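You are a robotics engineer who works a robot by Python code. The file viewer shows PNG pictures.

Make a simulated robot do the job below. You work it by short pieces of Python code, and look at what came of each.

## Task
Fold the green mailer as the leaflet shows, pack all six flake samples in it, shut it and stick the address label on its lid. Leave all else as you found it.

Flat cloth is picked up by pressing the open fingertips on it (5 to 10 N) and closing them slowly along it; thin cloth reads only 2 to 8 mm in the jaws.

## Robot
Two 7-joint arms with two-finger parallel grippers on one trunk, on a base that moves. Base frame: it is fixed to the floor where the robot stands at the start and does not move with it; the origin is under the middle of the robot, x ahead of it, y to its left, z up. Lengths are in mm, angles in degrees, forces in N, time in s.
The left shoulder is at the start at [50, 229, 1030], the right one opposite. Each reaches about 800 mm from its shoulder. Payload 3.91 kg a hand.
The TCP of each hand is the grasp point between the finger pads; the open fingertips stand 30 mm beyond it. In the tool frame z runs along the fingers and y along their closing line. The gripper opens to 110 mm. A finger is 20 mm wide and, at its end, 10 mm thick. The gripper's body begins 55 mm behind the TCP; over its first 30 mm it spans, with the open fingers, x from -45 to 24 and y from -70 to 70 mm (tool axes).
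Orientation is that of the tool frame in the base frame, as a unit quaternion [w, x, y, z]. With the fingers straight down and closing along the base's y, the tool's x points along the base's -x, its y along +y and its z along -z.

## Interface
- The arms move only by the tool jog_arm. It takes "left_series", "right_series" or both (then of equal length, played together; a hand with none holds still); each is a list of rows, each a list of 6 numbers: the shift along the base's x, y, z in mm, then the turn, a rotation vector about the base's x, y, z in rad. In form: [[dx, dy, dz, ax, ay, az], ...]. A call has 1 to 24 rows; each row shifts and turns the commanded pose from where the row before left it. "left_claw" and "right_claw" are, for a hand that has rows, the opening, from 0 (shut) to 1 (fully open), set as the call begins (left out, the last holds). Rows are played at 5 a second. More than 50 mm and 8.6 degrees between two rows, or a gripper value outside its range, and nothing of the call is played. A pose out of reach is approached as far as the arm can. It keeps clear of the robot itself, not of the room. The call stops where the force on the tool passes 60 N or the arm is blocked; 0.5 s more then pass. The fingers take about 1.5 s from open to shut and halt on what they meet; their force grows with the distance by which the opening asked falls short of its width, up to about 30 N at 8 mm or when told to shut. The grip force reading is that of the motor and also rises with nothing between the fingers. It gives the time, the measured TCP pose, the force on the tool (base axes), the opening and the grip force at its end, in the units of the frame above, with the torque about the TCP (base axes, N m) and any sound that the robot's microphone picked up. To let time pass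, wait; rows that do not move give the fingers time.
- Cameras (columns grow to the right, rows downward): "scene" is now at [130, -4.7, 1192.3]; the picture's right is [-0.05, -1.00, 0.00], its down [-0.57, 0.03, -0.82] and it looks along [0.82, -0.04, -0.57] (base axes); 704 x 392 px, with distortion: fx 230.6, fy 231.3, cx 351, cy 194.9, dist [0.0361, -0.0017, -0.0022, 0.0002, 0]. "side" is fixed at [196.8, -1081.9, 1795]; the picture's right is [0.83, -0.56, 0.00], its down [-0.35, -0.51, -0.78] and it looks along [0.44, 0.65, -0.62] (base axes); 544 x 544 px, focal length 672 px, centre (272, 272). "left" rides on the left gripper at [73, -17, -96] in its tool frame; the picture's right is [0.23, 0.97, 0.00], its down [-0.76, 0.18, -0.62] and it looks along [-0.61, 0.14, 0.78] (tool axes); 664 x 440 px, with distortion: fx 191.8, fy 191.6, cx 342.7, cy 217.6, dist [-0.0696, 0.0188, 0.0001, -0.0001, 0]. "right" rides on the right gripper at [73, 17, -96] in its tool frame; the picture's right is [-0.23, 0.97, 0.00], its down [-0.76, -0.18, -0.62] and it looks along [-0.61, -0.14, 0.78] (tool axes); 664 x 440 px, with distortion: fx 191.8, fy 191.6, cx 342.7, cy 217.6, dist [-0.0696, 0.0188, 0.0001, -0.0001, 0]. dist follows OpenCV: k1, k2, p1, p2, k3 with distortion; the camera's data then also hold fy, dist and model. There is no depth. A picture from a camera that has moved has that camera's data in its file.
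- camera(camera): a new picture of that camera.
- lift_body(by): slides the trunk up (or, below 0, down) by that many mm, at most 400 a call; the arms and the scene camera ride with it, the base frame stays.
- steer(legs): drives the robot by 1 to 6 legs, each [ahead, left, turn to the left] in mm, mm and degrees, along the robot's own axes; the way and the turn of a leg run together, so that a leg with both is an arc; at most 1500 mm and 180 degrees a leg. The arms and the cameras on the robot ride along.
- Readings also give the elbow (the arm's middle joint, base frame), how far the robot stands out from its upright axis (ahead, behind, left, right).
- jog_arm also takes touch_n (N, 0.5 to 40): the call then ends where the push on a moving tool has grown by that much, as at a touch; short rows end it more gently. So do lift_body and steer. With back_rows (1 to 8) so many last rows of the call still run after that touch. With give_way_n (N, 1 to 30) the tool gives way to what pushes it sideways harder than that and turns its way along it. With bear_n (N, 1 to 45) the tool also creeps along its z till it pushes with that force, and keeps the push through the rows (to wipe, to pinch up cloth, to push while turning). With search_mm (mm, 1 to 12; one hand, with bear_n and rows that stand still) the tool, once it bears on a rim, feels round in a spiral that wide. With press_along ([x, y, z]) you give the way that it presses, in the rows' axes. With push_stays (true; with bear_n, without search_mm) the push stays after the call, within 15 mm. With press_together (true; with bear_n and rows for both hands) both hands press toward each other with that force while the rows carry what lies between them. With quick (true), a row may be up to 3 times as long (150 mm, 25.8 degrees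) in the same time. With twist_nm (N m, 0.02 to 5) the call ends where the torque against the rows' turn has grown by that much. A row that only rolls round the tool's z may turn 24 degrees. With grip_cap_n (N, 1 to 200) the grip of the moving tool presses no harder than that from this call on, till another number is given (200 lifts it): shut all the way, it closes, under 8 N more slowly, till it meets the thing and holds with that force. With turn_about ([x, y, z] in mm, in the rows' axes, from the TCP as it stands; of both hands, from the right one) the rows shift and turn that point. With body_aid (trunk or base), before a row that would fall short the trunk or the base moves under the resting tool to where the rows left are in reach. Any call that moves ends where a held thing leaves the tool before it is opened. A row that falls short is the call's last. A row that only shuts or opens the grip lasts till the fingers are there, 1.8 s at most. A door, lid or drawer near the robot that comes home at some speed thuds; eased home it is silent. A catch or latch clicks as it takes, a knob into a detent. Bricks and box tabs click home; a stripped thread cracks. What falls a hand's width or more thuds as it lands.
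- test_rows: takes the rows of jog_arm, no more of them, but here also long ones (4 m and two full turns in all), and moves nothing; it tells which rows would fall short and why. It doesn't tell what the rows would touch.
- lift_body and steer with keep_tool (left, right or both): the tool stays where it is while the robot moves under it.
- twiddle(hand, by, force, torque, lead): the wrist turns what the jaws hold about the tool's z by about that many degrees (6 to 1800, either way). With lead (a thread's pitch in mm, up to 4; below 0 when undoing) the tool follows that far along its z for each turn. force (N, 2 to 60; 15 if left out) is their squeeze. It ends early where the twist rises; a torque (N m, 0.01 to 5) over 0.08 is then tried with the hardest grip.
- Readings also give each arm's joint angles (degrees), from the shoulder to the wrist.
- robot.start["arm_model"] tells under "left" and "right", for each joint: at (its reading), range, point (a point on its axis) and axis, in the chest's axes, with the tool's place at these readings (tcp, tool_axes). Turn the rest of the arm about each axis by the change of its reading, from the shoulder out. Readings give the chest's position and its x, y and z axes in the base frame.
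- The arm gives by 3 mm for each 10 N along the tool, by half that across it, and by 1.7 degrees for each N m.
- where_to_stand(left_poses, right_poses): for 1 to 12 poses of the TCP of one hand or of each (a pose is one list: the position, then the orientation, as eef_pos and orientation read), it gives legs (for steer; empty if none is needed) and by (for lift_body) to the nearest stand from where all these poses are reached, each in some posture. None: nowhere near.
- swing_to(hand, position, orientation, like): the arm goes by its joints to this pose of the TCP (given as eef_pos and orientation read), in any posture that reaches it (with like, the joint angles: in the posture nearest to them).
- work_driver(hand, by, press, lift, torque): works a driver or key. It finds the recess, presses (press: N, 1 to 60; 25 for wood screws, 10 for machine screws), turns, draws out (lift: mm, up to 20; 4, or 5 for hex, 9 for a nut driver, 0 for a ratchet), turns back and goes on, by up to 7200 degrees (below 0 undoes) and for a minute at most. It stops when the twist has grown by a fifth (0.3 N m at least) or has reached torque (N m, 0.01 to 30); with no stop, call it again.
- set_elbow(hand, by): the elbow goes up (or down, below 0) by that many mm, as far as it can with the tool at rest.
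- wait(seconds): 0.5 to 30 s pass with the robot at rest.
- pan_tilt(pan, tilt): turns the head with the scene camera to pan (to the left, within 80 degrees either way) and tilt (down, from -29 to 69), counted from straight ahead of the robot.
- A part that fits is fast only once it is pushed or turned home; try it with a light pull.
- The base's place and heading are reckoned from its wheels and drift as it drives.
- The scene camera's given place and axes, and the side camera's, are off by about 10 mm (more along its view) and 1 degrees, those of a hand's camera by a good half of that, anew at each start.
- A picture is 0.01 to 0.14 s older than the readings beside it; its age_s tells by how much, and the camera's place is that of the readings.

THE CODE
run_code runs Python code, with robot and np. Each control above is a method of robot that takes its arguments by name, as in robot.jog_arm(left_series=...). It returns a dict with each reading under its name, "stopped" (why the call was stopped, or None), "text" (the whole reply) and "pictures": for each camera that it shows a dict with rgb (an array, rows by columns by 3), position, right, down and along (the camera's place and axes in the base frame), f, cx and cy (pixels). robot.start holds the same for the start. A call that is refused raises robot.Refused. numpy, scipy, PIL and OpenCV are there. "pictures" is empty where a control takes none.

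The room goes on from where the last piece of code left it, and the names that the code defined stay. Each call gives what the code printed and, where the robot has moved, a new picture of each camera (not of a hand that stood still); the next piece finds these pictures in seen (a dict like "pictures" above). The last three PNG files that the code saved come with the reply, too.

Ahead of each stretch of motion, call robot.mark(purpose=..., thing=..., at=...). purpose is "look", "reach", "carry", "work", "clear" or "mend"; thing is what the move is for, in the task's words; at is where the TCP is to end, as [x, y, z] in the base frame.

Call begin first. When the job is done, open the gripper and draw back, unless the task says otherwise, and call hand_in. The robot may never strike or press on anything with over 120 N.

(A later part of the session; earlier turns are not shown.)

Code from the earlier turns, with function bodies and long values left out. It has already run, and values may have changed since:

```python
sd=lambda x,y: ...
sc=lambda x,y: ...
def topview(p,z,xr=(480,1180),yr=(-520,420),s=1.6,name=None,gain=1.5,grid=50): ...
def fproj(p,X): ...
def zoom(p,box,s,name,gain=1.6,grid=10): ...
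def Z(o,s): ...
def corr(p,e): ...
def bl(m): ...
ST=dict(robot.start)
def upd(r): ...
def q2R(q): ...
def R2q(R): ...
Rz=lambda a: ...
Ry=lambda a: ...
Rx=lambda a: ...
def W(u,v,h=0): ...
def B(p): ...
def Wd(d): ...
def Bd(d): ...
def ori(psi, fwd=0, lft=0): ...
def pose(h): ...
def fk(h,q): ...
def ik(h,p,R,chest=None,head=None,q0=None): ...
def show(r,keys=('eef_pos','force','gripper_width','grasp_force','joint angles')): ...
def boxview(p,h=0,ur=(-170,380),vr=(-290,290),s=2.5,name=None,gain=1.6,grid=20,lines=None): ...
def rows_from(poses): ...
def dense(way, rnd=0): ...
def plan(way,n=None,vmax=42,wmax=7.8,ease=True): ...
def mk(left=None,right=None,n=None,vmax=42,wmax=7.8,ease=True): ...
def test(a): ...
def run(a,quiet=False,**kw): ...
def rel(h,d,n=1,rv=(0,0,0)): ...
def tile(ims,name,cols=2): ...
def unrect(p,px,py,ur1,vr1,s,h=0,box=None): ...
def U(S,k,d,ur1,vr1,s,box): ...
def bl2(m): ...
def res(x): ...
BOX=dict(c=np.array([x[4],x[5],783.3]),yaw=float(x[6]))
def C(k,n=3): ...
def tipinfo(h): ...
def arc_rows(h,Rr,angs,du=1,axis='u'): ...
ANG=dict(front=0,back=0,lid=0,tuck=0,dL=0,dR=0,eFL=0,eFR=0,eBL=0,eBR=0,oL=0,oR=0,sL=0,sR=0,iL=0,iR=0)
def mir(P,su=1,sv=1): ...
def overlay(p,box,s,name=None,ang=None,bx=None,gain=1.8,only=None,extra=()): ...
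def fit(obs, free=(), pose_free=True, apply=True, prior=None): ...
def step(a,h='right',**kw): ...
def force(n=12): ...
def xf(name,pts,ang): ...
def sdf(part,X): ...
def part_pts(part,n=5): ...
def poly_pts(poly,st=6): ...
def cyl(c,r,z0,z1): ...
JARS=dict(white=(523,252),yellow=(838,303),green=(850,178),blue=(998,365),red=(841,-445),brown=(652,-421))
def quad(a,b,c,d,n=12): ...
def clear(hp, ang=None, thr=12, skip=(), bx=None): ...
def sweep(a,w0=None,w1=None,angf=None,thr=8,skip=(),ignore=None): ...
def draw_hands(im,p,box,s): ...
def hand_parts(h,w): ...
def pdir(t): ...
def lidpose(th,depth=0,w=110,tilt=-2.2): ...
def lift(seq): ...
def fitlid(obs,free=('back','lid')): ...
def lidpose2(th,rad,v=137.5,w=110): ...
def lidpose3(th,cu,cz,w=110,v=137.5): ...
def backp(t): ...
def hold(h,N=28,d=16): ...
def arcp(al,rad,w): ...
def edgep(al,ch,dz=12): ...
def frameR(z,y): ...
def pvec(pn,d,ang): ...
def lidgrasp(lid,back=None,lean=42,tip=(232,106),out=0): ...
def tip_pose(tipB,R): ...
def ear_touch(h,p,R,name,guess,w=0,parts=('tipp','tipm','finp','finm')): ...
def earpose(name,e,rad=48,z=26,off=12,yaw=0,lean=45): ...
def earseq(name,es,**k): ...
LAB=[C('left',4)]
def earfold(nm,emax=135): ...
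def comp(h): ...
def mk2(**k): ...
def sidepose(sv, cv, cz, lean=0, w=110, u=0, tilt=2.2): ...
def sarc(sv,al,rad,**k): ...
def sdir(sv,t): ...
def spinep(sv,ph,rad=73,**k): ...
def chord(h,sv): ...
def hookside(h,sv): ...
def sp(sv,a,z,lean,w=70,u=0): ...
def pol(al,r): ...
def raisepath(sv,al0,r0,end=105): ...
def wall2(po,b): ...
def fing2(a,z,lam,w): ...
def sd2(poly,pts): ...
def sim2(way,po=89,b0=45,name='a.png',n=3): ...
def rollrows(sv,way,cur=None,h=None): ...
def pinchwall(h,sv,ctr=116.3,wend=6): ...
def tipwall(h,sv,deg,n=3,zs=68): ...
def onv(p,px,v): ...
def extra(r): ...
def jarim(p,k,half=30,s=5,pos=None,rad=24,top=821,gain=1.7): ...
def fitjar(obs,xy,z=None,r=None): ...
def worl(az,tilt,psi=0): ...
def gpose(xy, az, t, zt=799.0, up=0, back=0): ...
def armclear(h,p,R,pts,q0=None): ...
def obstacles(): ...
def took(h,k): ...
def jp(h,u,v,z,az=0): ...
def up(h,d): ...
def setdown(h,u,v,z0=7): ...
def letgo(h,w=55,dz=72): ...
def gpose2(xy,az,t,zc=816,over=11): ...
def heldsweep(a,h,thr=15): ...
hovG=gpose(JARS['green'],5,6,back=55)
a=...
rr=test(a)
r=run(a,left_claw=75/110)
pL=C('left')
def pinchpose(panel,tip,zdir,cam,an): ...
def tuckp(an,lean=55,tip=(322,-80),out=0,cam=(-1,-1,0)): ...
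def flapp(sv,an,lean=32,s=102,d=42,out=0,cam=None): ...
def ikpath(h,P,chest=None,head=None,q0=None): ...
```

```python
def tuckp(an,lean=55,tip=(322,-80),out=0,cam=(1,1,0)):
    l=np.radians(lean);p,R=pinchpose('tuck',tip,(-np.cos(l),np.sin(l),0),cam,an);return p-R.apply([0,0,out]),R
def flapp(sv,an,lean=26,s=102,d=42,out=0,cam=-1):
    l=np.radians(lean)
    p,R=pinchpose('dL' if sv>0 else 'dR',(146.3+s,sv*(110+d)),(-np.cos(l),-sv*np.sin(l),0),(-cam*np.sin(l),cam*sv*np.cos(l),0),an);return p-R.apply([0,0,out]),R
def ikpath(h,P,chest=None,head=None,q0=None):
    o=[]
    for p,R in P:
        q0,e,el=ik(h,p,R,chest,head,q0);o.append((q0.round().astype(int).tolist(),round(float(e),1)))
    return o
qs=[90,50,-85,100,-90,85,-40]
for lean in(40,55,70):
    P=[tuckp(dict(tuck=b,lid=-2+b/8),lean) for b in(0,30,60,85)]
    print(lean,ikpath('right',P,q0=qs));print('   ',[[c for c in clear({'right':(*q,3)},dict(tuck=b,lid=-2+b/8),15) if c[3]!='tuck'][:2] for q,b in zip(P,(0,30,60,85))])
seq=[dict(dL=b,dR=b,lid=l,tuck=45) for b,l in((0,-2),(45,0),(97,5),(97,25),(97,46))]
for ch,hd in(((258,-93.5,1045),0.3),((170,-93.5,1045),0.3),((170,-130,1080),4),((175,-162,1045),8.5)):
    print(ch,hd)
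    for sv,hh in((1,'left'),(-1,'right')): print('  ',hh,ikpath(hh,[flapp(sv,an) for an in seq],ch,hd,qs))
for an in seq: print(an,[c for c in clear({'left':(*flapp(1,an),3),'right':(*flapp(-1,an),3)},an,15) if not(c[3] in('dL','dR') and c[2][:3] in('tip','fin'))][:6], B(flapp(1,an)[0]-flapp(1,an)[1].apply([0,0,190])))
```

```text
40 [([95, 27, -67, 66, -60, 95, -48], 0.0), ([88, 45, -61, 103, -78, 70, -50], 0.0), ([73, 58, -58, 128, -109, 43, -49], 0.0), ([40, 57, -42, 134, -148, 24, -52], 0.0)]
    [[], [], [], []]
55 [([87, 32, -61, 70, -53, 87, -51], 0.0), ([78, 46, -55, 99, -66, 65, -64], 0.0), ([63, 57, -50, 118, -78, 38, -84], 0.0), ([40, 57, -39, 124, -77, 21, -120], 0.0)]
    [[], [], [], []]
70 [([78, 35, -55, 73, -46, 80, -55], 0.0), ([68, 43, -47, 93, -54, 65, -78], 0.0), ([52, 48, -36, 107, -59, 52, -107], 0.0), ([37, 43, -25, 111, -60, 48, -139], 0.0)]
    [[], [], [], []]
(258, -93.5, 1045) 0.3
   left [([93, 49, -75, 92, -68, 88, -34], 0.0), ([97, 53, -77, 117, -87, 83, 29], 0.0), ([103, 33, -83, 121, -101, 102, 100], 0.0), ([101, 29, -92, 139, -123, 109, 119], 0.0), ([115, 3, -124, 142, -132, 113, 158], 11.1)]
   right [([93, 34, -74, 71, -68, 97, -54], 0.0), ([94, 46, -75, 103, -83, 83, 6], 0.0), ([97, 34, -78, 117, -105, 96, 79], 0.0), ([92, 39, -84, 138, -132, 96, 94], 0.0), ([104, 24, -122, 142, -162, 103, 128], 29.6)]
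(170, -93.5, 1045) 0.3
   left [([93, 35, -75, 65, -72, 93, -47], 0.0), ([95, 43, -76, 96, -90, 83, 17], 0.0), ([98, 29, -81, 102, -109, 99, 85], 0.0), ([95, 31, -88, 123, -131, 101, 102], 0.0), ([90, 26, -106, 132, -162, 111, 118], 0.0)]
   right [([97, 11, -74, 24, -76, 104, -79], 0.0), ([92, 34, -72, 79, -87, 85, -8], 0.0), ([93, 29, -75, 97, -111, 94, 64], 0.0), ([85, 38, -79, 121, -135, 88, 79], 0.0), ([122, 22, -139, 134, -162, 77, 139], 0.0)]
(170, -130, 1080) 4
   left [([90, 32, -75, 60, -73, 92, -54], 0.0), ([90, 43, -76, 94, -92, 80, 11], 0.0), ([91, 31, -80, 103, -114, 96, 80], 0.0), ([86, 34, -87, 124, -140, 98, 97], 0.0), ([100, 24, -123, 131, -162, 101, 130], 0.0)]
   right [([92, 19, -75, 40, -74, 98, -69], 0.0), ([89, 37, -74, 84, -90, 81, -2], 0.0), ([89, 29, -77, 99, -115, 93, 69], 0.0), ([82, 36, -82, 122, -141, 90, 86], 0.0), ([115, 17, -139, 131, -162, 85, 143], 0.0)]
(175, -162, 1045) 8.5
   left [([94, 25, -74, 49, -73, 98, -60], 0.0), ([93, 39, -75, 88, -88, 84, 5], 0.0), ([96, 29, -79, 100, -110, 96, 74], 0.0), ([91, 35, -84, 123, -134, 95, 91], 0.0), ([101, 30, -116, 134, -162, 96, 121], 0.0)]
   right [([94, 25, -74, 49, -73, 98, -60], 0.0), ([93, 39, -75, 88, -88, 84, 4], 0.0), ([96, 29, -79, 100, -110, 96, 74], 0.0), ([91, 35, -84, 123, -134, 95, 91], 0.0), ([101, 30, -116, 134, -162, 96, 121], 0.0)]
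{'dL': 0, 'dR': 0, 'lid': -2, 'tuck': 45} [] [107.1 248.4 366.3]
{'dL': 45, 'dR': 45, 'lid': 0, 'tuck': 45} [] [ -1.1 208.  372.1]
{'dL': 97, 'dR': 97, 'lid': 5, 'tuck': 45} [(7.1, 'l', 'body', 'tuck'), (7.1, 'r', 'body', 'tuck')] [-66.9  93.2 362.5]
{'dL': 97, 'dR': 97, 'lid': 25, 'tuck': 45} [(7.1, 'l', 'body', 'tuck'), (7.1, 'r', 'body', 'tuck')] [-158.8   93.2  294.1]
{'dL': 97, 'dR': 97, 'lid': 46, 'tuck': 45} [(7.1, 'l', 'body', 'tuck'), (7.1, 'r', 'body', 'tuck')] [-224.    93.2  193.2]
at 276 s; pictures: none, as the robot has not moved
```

```python
JARS['green']=(849.5,183.3)
GG=gpose(JARS['green'],5,6)
preT=tuckp({},55,out=60)
aR=mk(right=[tip_pose((-12,-130,150),ori(-25,0,10)),tip_pose((25,-160,250),ori(-65,0,35)),preT]);test(aR);sweep(aR,w1={'right':34},thr=25)
N=len(aR['right_series']);aL=mk(left=GG,vmax=25);n=len(aL['left_series']);print(N,n);sweep(aL,thr=20)
```

```text
16 rows: every row is in reach
clearance: [(22.9, 'r', 'tipm', 'iR', 'row0'), (22.9, 'r', 'tipm', 'sR', 'row0')]
16 4
clearance: [(12.9, 'l', 'tipp', 'jar_green', 'row3'), (12.9, 'l', 'finp', 'jar_green', 'row4'), (13.2, 'l', 'tipm', 'jar_green', 'row2'), (13.3, 'l', 'finm', 'jar_green', 'row4')]
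at 276 s; pictures: scene, side
```

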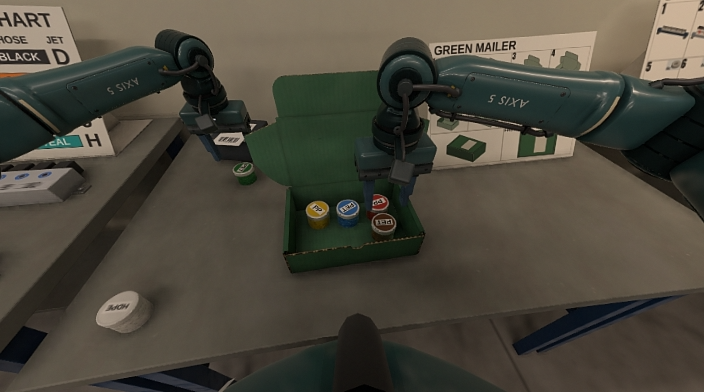

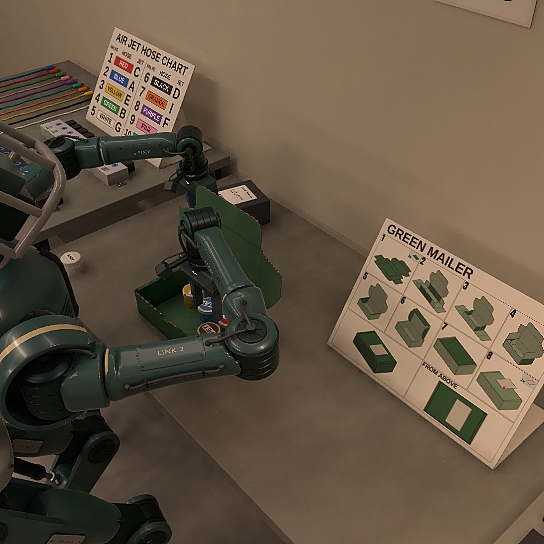

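```python
robot.mark(purpose='reach',thing='green flake sample',at=list(map(float,GG[0])))
r=run({'left_series':aL['left_series'],'right_series':aR['right_series'][:n]},quiet=True,right_claw=34/110)
r=run({'left_series':[[0]*6]*(N-n),'right_series':aR['right_series'][n:]},left_claw=0)
took('left','green')
robot.mark(purpose='carry',thing='green flake sample',at=list(map(float,jp('left',-21,0,0)[0])))
a=mk(left=[up('left',(-8,6,40)),jp('left',160,275,75,-2),jp('left',60,285,88),jp('left',-5,190,90),jp('left',-21,30,88),jp('left',-21,0,60),jp('left',-21,0,7)]);rr=test(a);sweep(a,thr=18);heldsweep(a,'left')
```

```text
t 279.6 stopped None
  left B [210.9 242.6  45.5] F [-0.4 -0.8 -0.7] w 47.8 g 13.5 q [88, 39, -88, 70, -96, 85, -144]
  right B [ 100.  -155.7  293.3] F [-0.1 -0.1  0.7] w 33.8 g 0.2 q [96, 35, -69, 61, -44, 93, -56]
  | left joints allow a turn about the tool's z of: [20.0, -320.0]
  | right joints allow a turn about the tool's z of: [260.0, -120.0]
green foot in tool [ 2.9 -0.2 48.2]
16 rows: every row is in reach
clearance: [(6.2, 'l', 'tipm', 'in_brown', 'row15'), (7.4, 'l', 'finm', 'in_brown', 'row16')]
jar clearance {'in_blue': (5.9, 14), 'base': (8.2, 15)}
at 280 s; pictures: scene, right, left, side
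```

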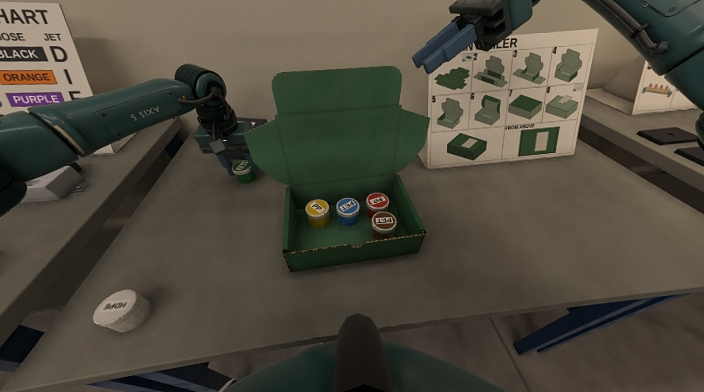

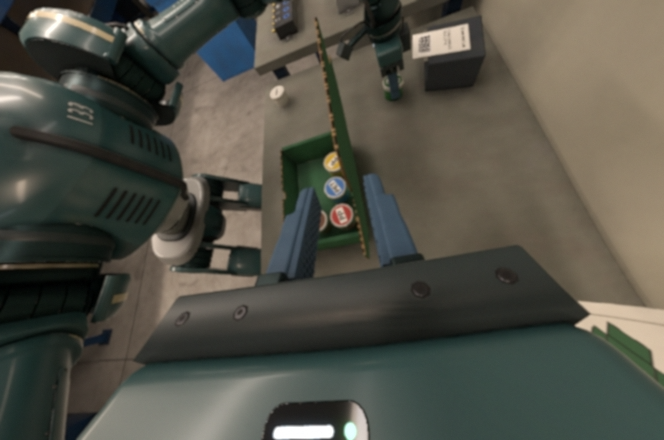

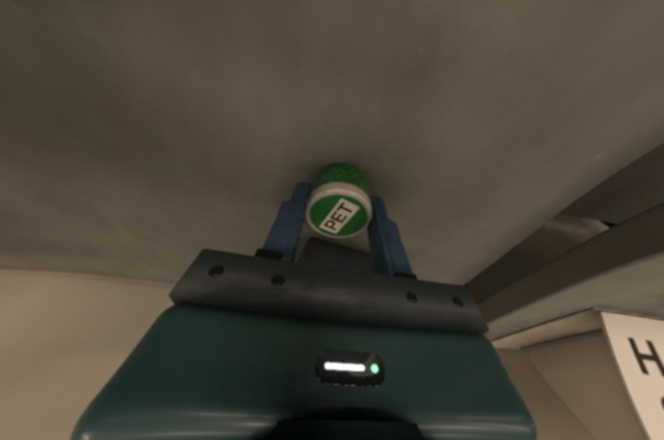

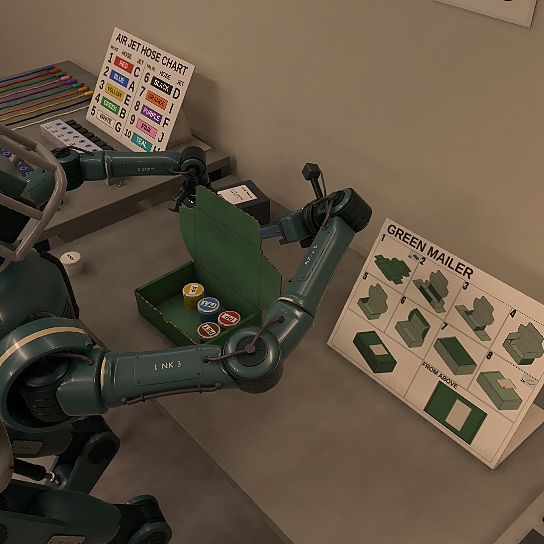

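```python
a=mk(left=[up('left',(-8,6,40)),jp('left',160,275,75,-2),jp('left',60,285,88),jp('left',-5,190,90),jp('left',-23,30,88),jp('left',-23,0,60),jp('left',-23,0,7)])
r=run(a);extra(r)
if not r['stopped'] and setdown('left',-23,0):
    letgo('left',54)
    hovW=gpose(JARS['white'],12,0,back=55)
    robot.mark(purpose='reach',thing='white flake sample',at=list(map(float,gpose(JARS['white'],12,0)[0])))
    a=mk(left=[tip_pose((-35,130,98),ori(0,3)),tip_pose((-85,300,92),ori(2,0)),hovW]);rr=test(a);sweep(a,w1={'left':76},thr=15)
    if 'every row' in rr['text']:
        r=run(a,left_claw=76/110);pL=C('left');jarim(pL,'white',70,5).save('a.png')
```

```text
t 283.0 stopped None
  left B [-26.2  -0.   54.9] F [ 0.1 -0.3 -0.5] w 47.8 g 13.7 q [91, 16, -91, 107, -95, 90, -81]
  right B [  99.9 -155.7  293.2] F [-0.3 -0.1 -0.2] w 33.8 g 0.1 q [96, 35, -69, 61, -44, 93, -56]
  | left joints allow a turn about the tool's z of: [90.0, -260.0]
t 284.3 stopped in row 3 (left hand): the force on the tool changed by as much as was asked; the commanded pose now lies on the row's line, as far along as the tool got tip [array([-22.8, -25.5,  17.9]), array([-22.9,  22.3,  17.8])] F [ 0.5  0.  -0.3] T [-0.02, 0.0, -0.03]
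  foot at [-23.9  -1.7  -0.6]
None 54.0
11 rows: every row is in reach
clearance: []
t 288.7 stopped None
  left B [-109.5  363.6   97.5] F [ 0.   0.8 -0.2] w 76.1 g 0.1 q [89, 98, -77, 141, -81, 97, -125]
  right B [  99.8 -155.7  293.3] F [-0.2  0.9  0. ] w 33.8 g 0.0 q [96, 35, -69, 61, -44, 93, -56]
  | left joints allow a turn about the tool's z of: [40.0, -290.0]
at 289 s; pictures: scene, left, side, a.png
```

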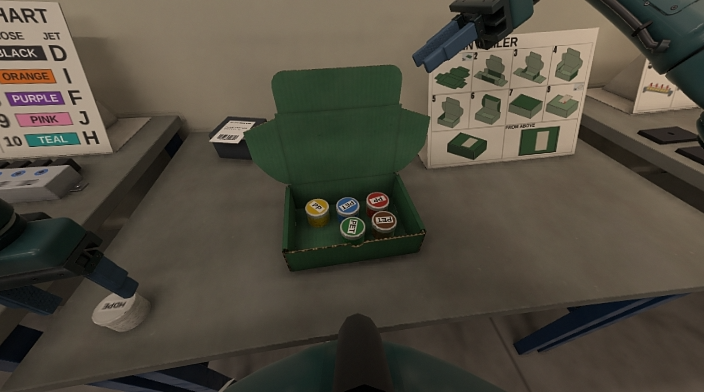

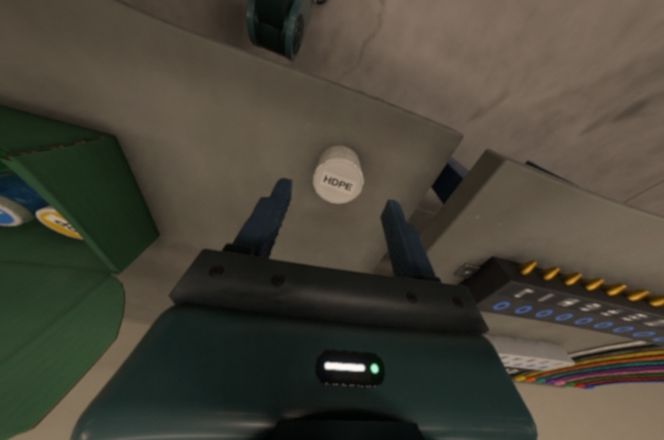

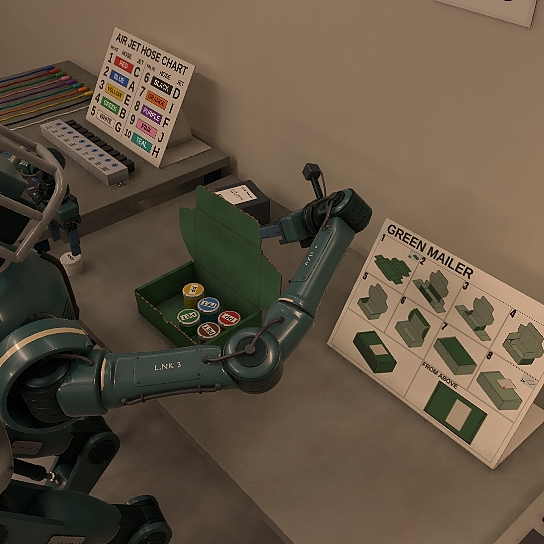

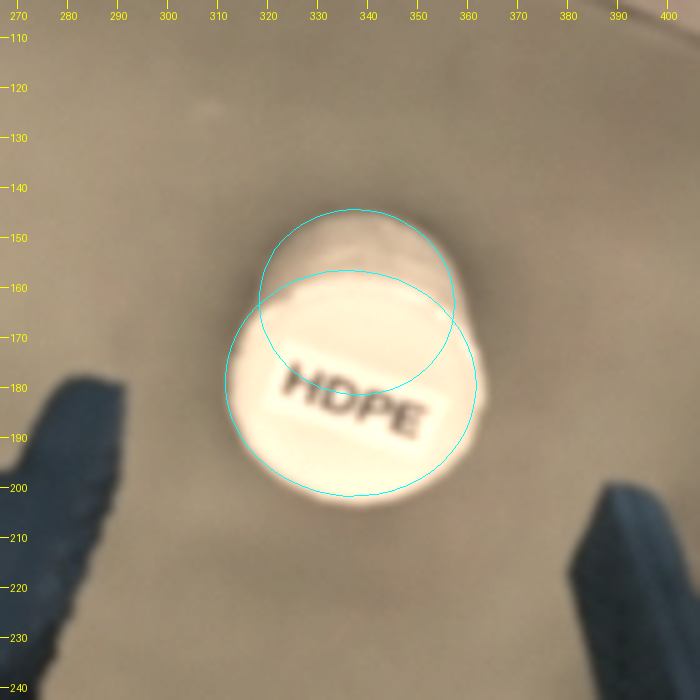

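```python
JARS['white']=(517,254)
a=mk(left=gpose(JARS['white'],12,0),vmax=25);rr=test(a)
r=run(a,quiet=True);r=run(rel('left',(0,0,0),2),left_claw=0)
took('left','white')
robot.mark(purpose='carry',thing='white flake sample',at=list(map(float,jp('left',-19,64,0)[0])))
a=mk(left=[up('left',(3,-3,40)),jp('left',-70,270,85,2),jp('left',-28,150,90),jp('left',-19,80,88),jp('left',-19,64.5,58),jp('left',-19,64.5,7)]);rr=test(a);sweep(a,thr=14);heldsweep(a,'left')
if 'every row' in rr['text'] and 44<r['left_gripper_width']<51:
    r=run(a);extra(r)
    if not r['stopped'] and setdown('left',-19,64.5): letgo('left',54)
pC=C('scene',5);pL=C('left');pR=C('right')
overlay(pC,(235,55,445,290),4.2,'a.png',gain=2.1,only=['front','back','lid','tuck','dL','dR','sL','sR'])
overlay(pR,(260,0,420,270),3.6,'b.png',gain=2.1,only=['front','back','lid','tuck','dL','dR','sL','sR'])
```

```text
4 rows: every row is in reach
t 291.8 stopped None
  left B [-104.6  358.5   47.3] F [ 0.3 -0.5  0.8] w 47.6 g 13.9 q [82, 97, -84, 142, -91, 88, -123]
  right B [  99.6 -155.8  293.2] F [ 0.4 -0.7 -0.4] w 33.8 g 0.2 q [96, 35, -69, 61, -44, 93, -56]
  | left joints allow a turn about the tool's z of: [40.0, -290.0]
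white foot in tool [ 0.9  2.7 50.1]
12 rows: every row is in reach
clearance: [(7.9, 'l', 'tipm', 'in_green', 'row11'), (8.9, 'l', 'finp', 'iL', 'row11'), (8.9, 'l', 'finp', 'sL', 'row11'), (9.6, 'l', 'finm', 'in_green', 'row12')]
jar clearance {'in_yellow': (7.3, 11), 'base': (8.2, 11)}
t 294.7 stopped None
  left B [-17.9  67.4  57.7] F [ 0.4  0.4 -0.8] w 47.6 g 13.6 q [89, 29, -89, 112, -91, 90, -89]
  right B [  99.6 -155.8  293.2] F [-0.7  0.2  0.4] w 33.8 g 0.1 q [96, 35, -69, 62, -45, 93, -56]
  | left joints allow a turn about the tool's z of: [80.0, -260.0]
t 295.9 stopped in row 3 (left hand): the force on the tool changed by as much as was asked; the commanded pose now lies on the row's line, as far along as the tool got tip [array([-16.3,  41.4,  22. ]), array([-16.4,  89. ,  21.6])] F [ 0.5 -0.4 -0.2] T [0.05, -0.03, 0.01]
  foot at [-17.1  65.    1.7]
None 53.6
at 298 s; pictures: scene, left, side, a.png, b.png
```

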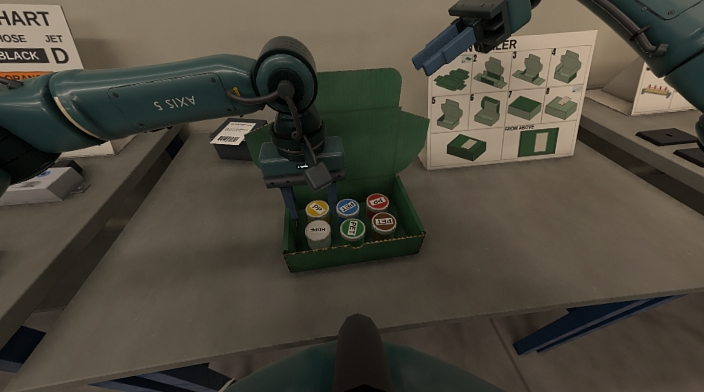

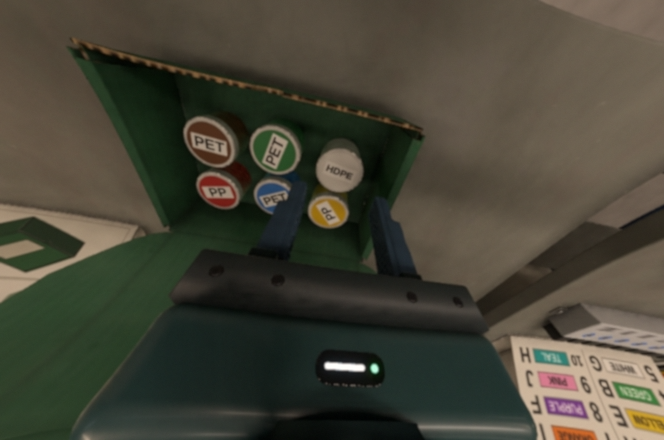

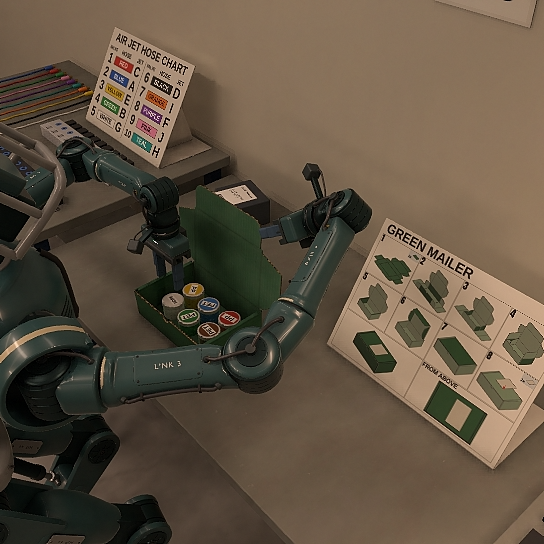

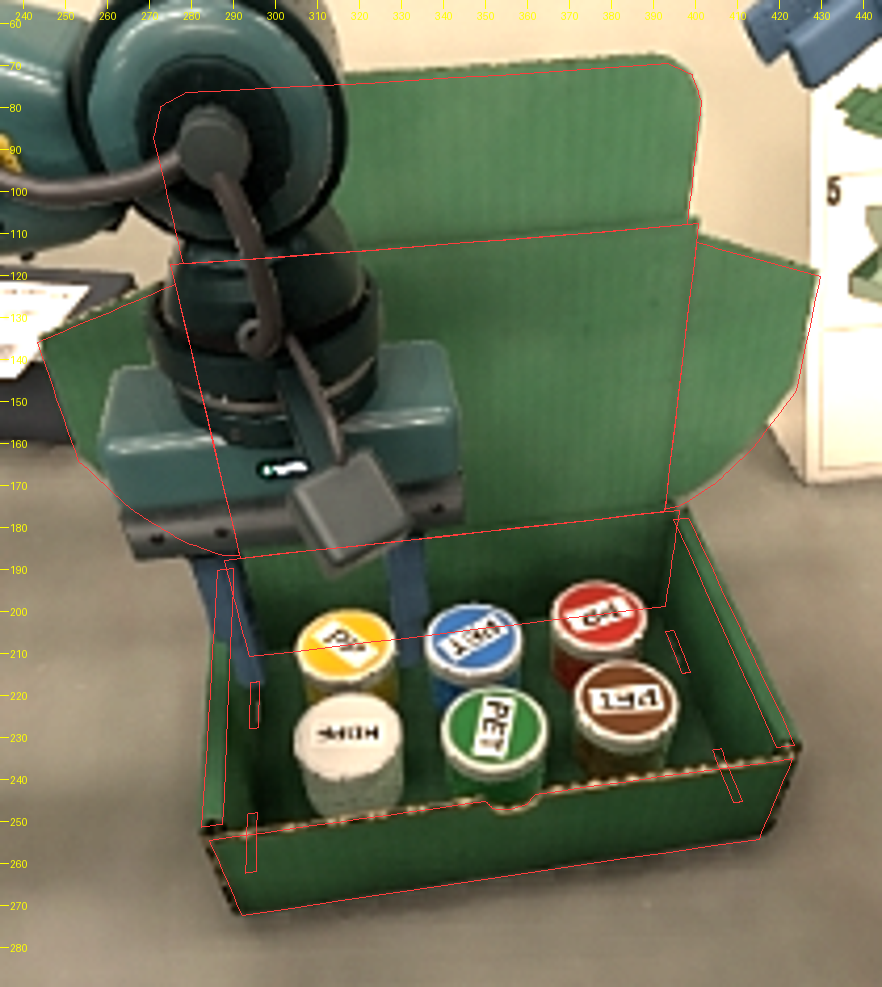

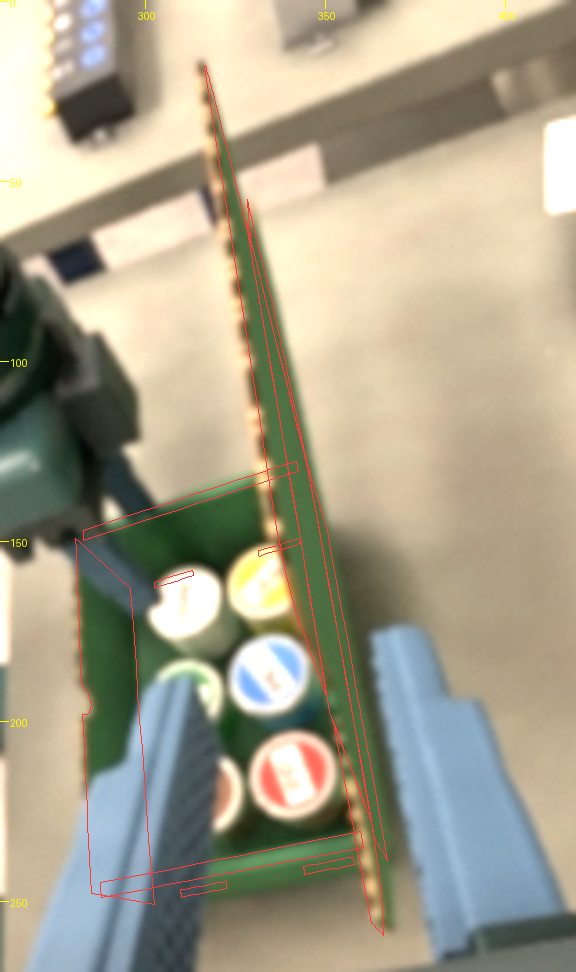

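```python
ANG.update(lid=-1.5)
preFL=flapp(1,{},out=60);GT=tuckp({},55)
robot.mark(purpose='reach',thing='tuck flap of the mailer',at=list(map(float,GT[0])))
a=mk(left=[tip_pose((-12,125,135),ori(25,0,-6)),tip_pose((30,175,215),ori(65,0,-18)),preFL],right=[tuckp({},55,out=30),GT]);rr=test(a);sweep(a,w1={'left':34},thr=18)
P=[tuckp(dict(tuck=b,lid=-1.5+8*min(b/30,1)),55) for b in np.linspace(0,76,11)]
test({'right_series':mk(right=GT)['right_series']+rows_from(P)})
```

```text
14 rows: every row is in reach
clearance: [(16.8, 'r', 'tipm', 'tuck', 'row6'), (16.8, 'r', 'finm', 'tuck', 'row11'), (17.0, 'r', 'tipp', 'tuck', 'row7'), (17.0, 'r', 'finp', 'tuck', 'row11')]
14 rows: every row is in reach
at 298 s; pictures: scene, side
```

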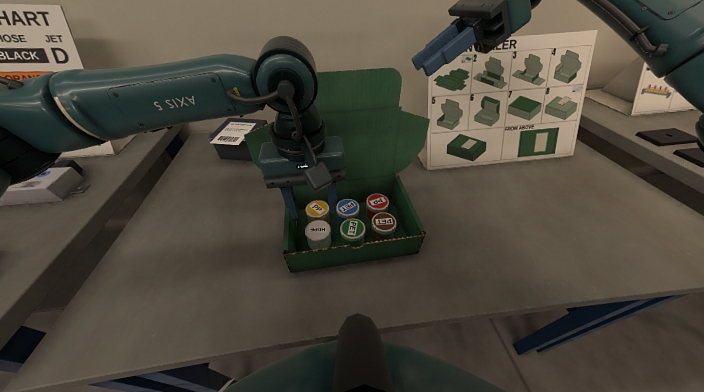

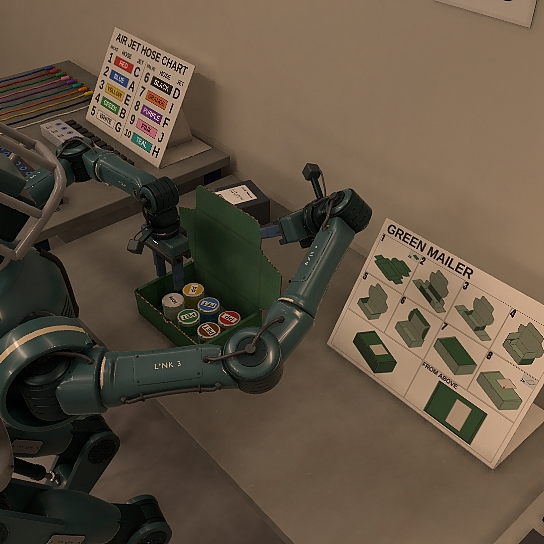

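```python
r=run(a,left_claw=34/110,quiet=True)
r=run(rel('right',(0,0,0),2),right_claw=0,grip_cap_n=24)
print(B(GT[0]),tipinfo('right'))
pR=C('right');pL=C('left')
tile([overlay(pR,(240,0,460,270),3,None,gain=2.0,only=['front','back','lid','tuck','dL','dR','sL','sR']),overlay(pL,(230,0,450,270),3,None,gain=2.0,only=['front','back','lid','tuck','dL','dR','sL','sR'])],'a.png')
```

```text
t 302.5 stopped None
  left B [ 95.9 190.2 250.6] F [ 0.3 -0.1 -0.6] w 33.6 g 0.0 q [102, 49, -75, 86, -63, 96, -36]
  right B [  95.8 -104.4  260.5] F [1.2 0.2 0.2] w 2.0 g 30.2 q [92, 34, -70, 70, -47, 84, -54]
  | right joints allow a turn about the tool's z of: [260.0, -120.0]
[  96.1 -104.6  260. ] [array([ 93.4, -79.7, 243.6]), array([ 95.4, -79.7, 243.4])]
at 303 s; pictures: scene, right, left, side, a.png
```

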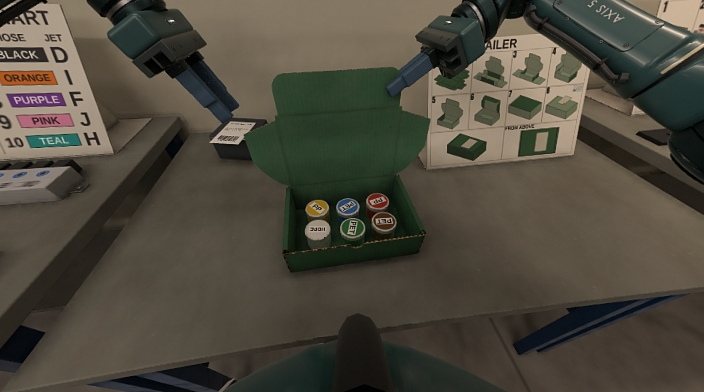

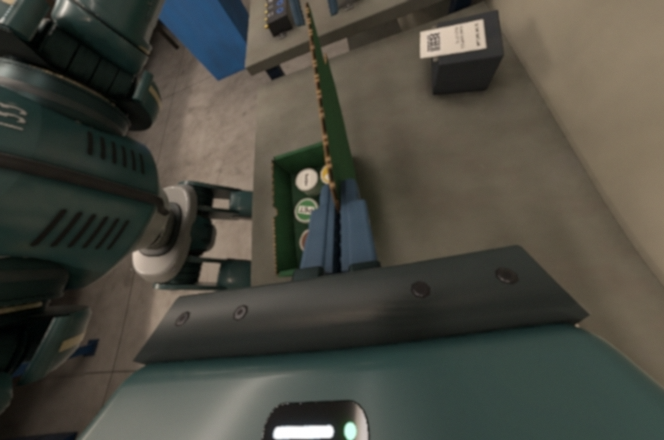

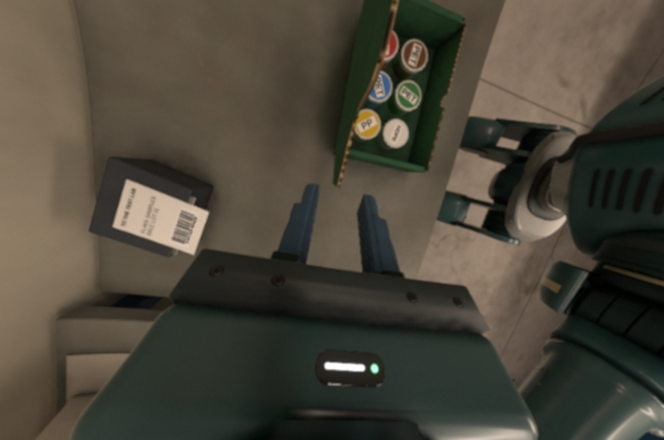

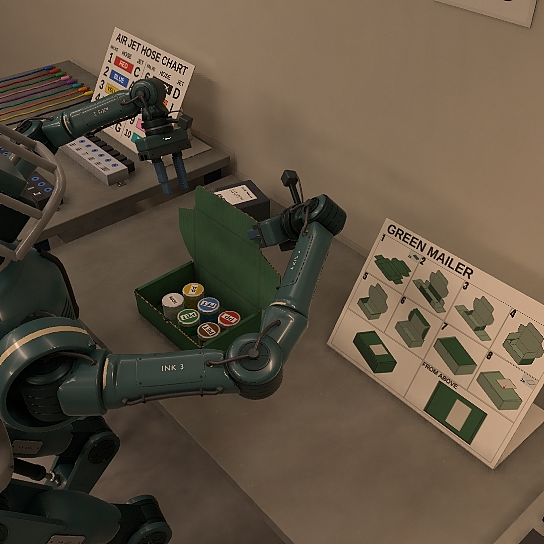

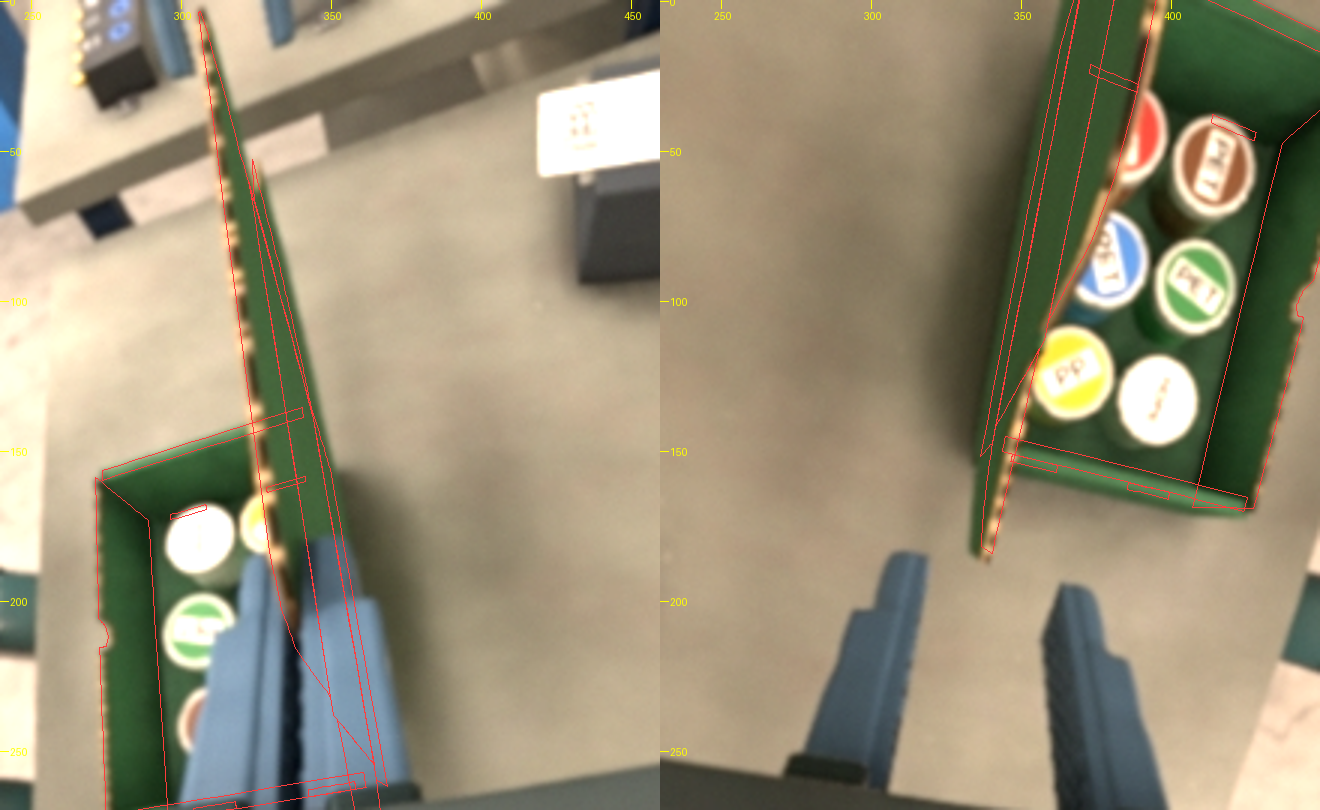

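```python
robot.mark(purpose='work',thing='tuck flap of the mailer',at=list(map(float,P[-1][0])))
r=step({'right_series':rows_from(P[:6])});extra(r)
if not r['stopped'] and np.linalg.norm(r['right_force'])<12:
    r=step({'right_series':rows_from(P[5:])});extra(r)
pL=C('left');pC=C('scene');an=dict(tuck=76,lid=6.5)
tile([overlay(pL,(280,0,500,230),3.6,None,an,gain=2.0,only=['front','back','lid','tuck','dL','dR','sL','sR']),overlay(pC,(235,55,445,290),3.6,None,an,gain=2.1,only=['front','back','lid','tuck','dL','dR','sL','sR'])],'a.png')
```

```text
Traceback (most recent call last):
  File "code133", line 2, in <module>
    r=step({'right_series':rows_from(P[:6])});extra(r)
  File "code24", line 10, in step
    r=run(a,quiet=True,**kw);print('t',r['t'],r['stopped'],'tip',tipinfo(h),'F',Bd(r[h+'_force']),'T',np.round(Bd(r[h+'_torque']),2).tolist());log.append(r);return r
  File "code11", line 54, in run
    r=robot.jog_arm(**{k:[v[i] for i in ch] for k,v in a.items()},**kw);upd(r)
Refused: row 1 steps farther than a row can; nothing moved
at 303 s; pictures: scene, side
```

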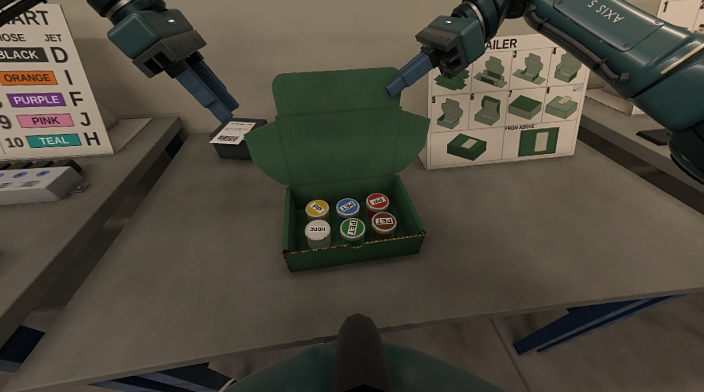

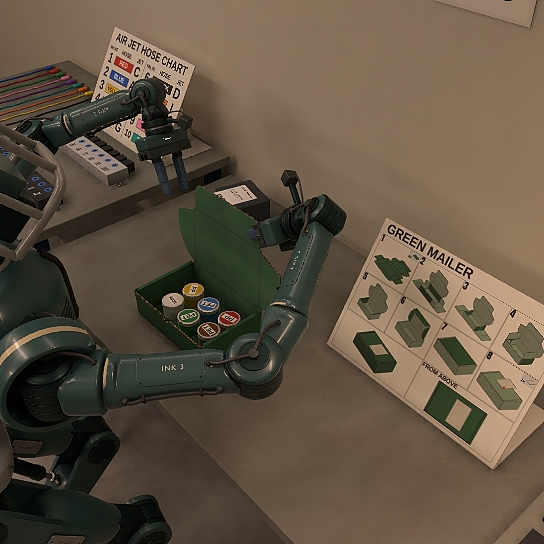

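```python
P=[tuckp(dict(tuck=b,lid=-1.5+8*min(b/30,1)),55) for b in np.linspace(0,76,14)]
r=step({'right_series':rows_from(P[:7])});extra(r)
if not r['stopped'] and np.linalg.norm(r['right_force'])<12:
    r=step({'right_series':rows_from(P[6:])});extra(r)
pL=C('left');pC=C('scene');an=dict(tuck=76,lid=6.5)
tile([overlay(pL,(280,0,500,230),3.6,None,an,gain=2.0,only=['front','back','lid','tuck','dL','dR','sL','sR']),overlay(pC,(235,55,445,290),3.6,None,an,gain=2.1,only=['front','back','lid','tuck','dL','dR','sL','sR'])],'a.png')
```

```text
t 304.2 None tip [array([ 52.2, -78.8, 238.3]), array([ 53.8, -78.8, 239.6])] F [ 0.1  0.4 -0.7] T [0.07, 0.3, 0.13]
t 306.0 None tip [array([ 44.3, -80.5, 218.9]), array([ 44.7, -80.5, 220.9])] F [-0.7  1.3  0.3] T [-0.14, 0.28, -0.06]
at 306 s; pictures: scene, right, side, a.png
```

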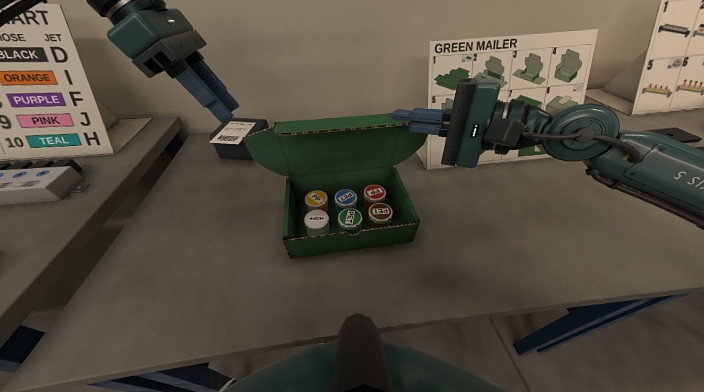

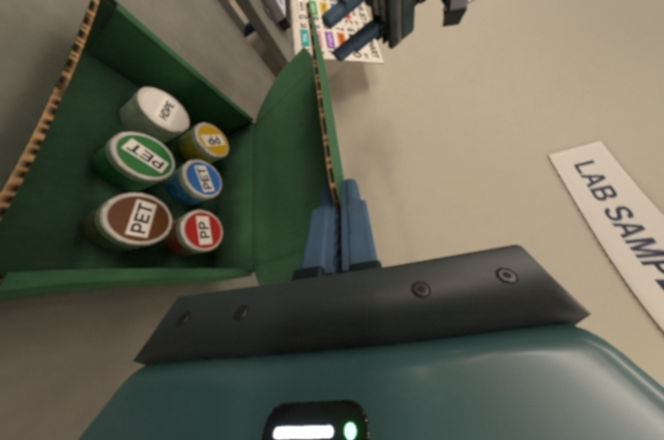

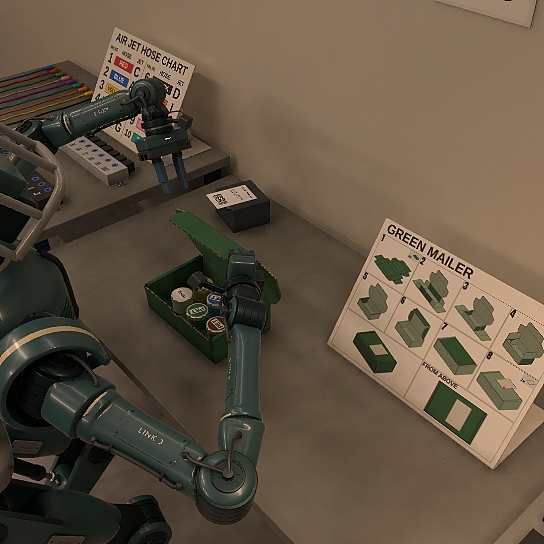

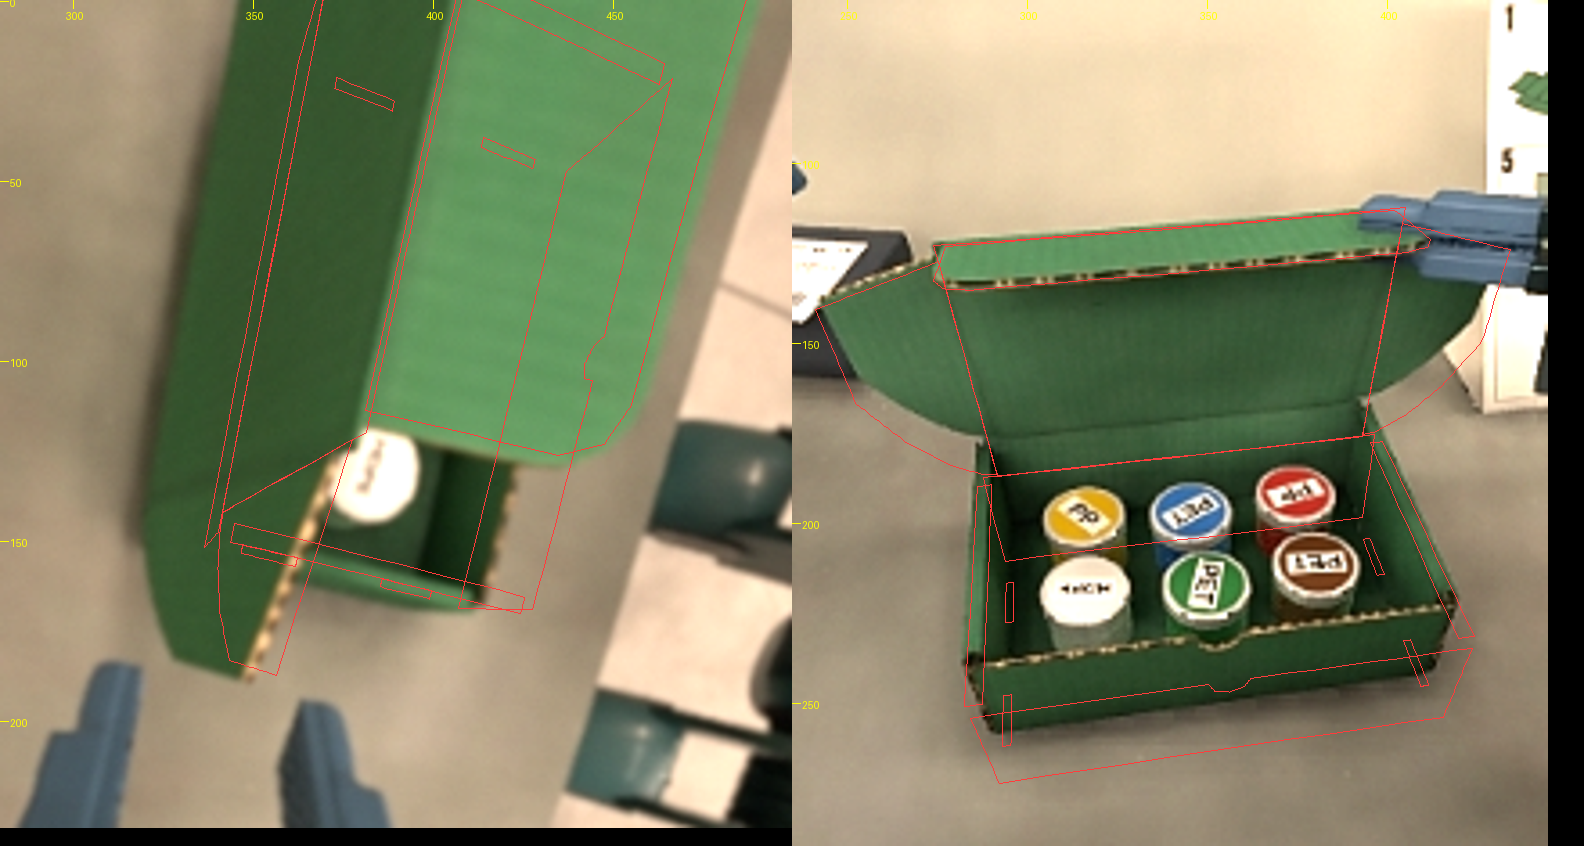

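```python
pR=C('right')
ANG.update(tuck=63,lid=19);BOX['c']=W(32,0,0)
ON=['front','back','lid','tuck','dL','dR','sL','sR']
tile([overlay(pC,(235,100,445,270),4.6,None,gain=2.1,only=ON),overlay(pR,(0,0,360,300),2.6,None,gain=2.1,only=ON)],'a.png')
overlay(pL,(280,0,500,230),3.6,'b.png',gain=2.0,only=ON)
```

```text
at 306 s; pictures: a.png, b.png
```

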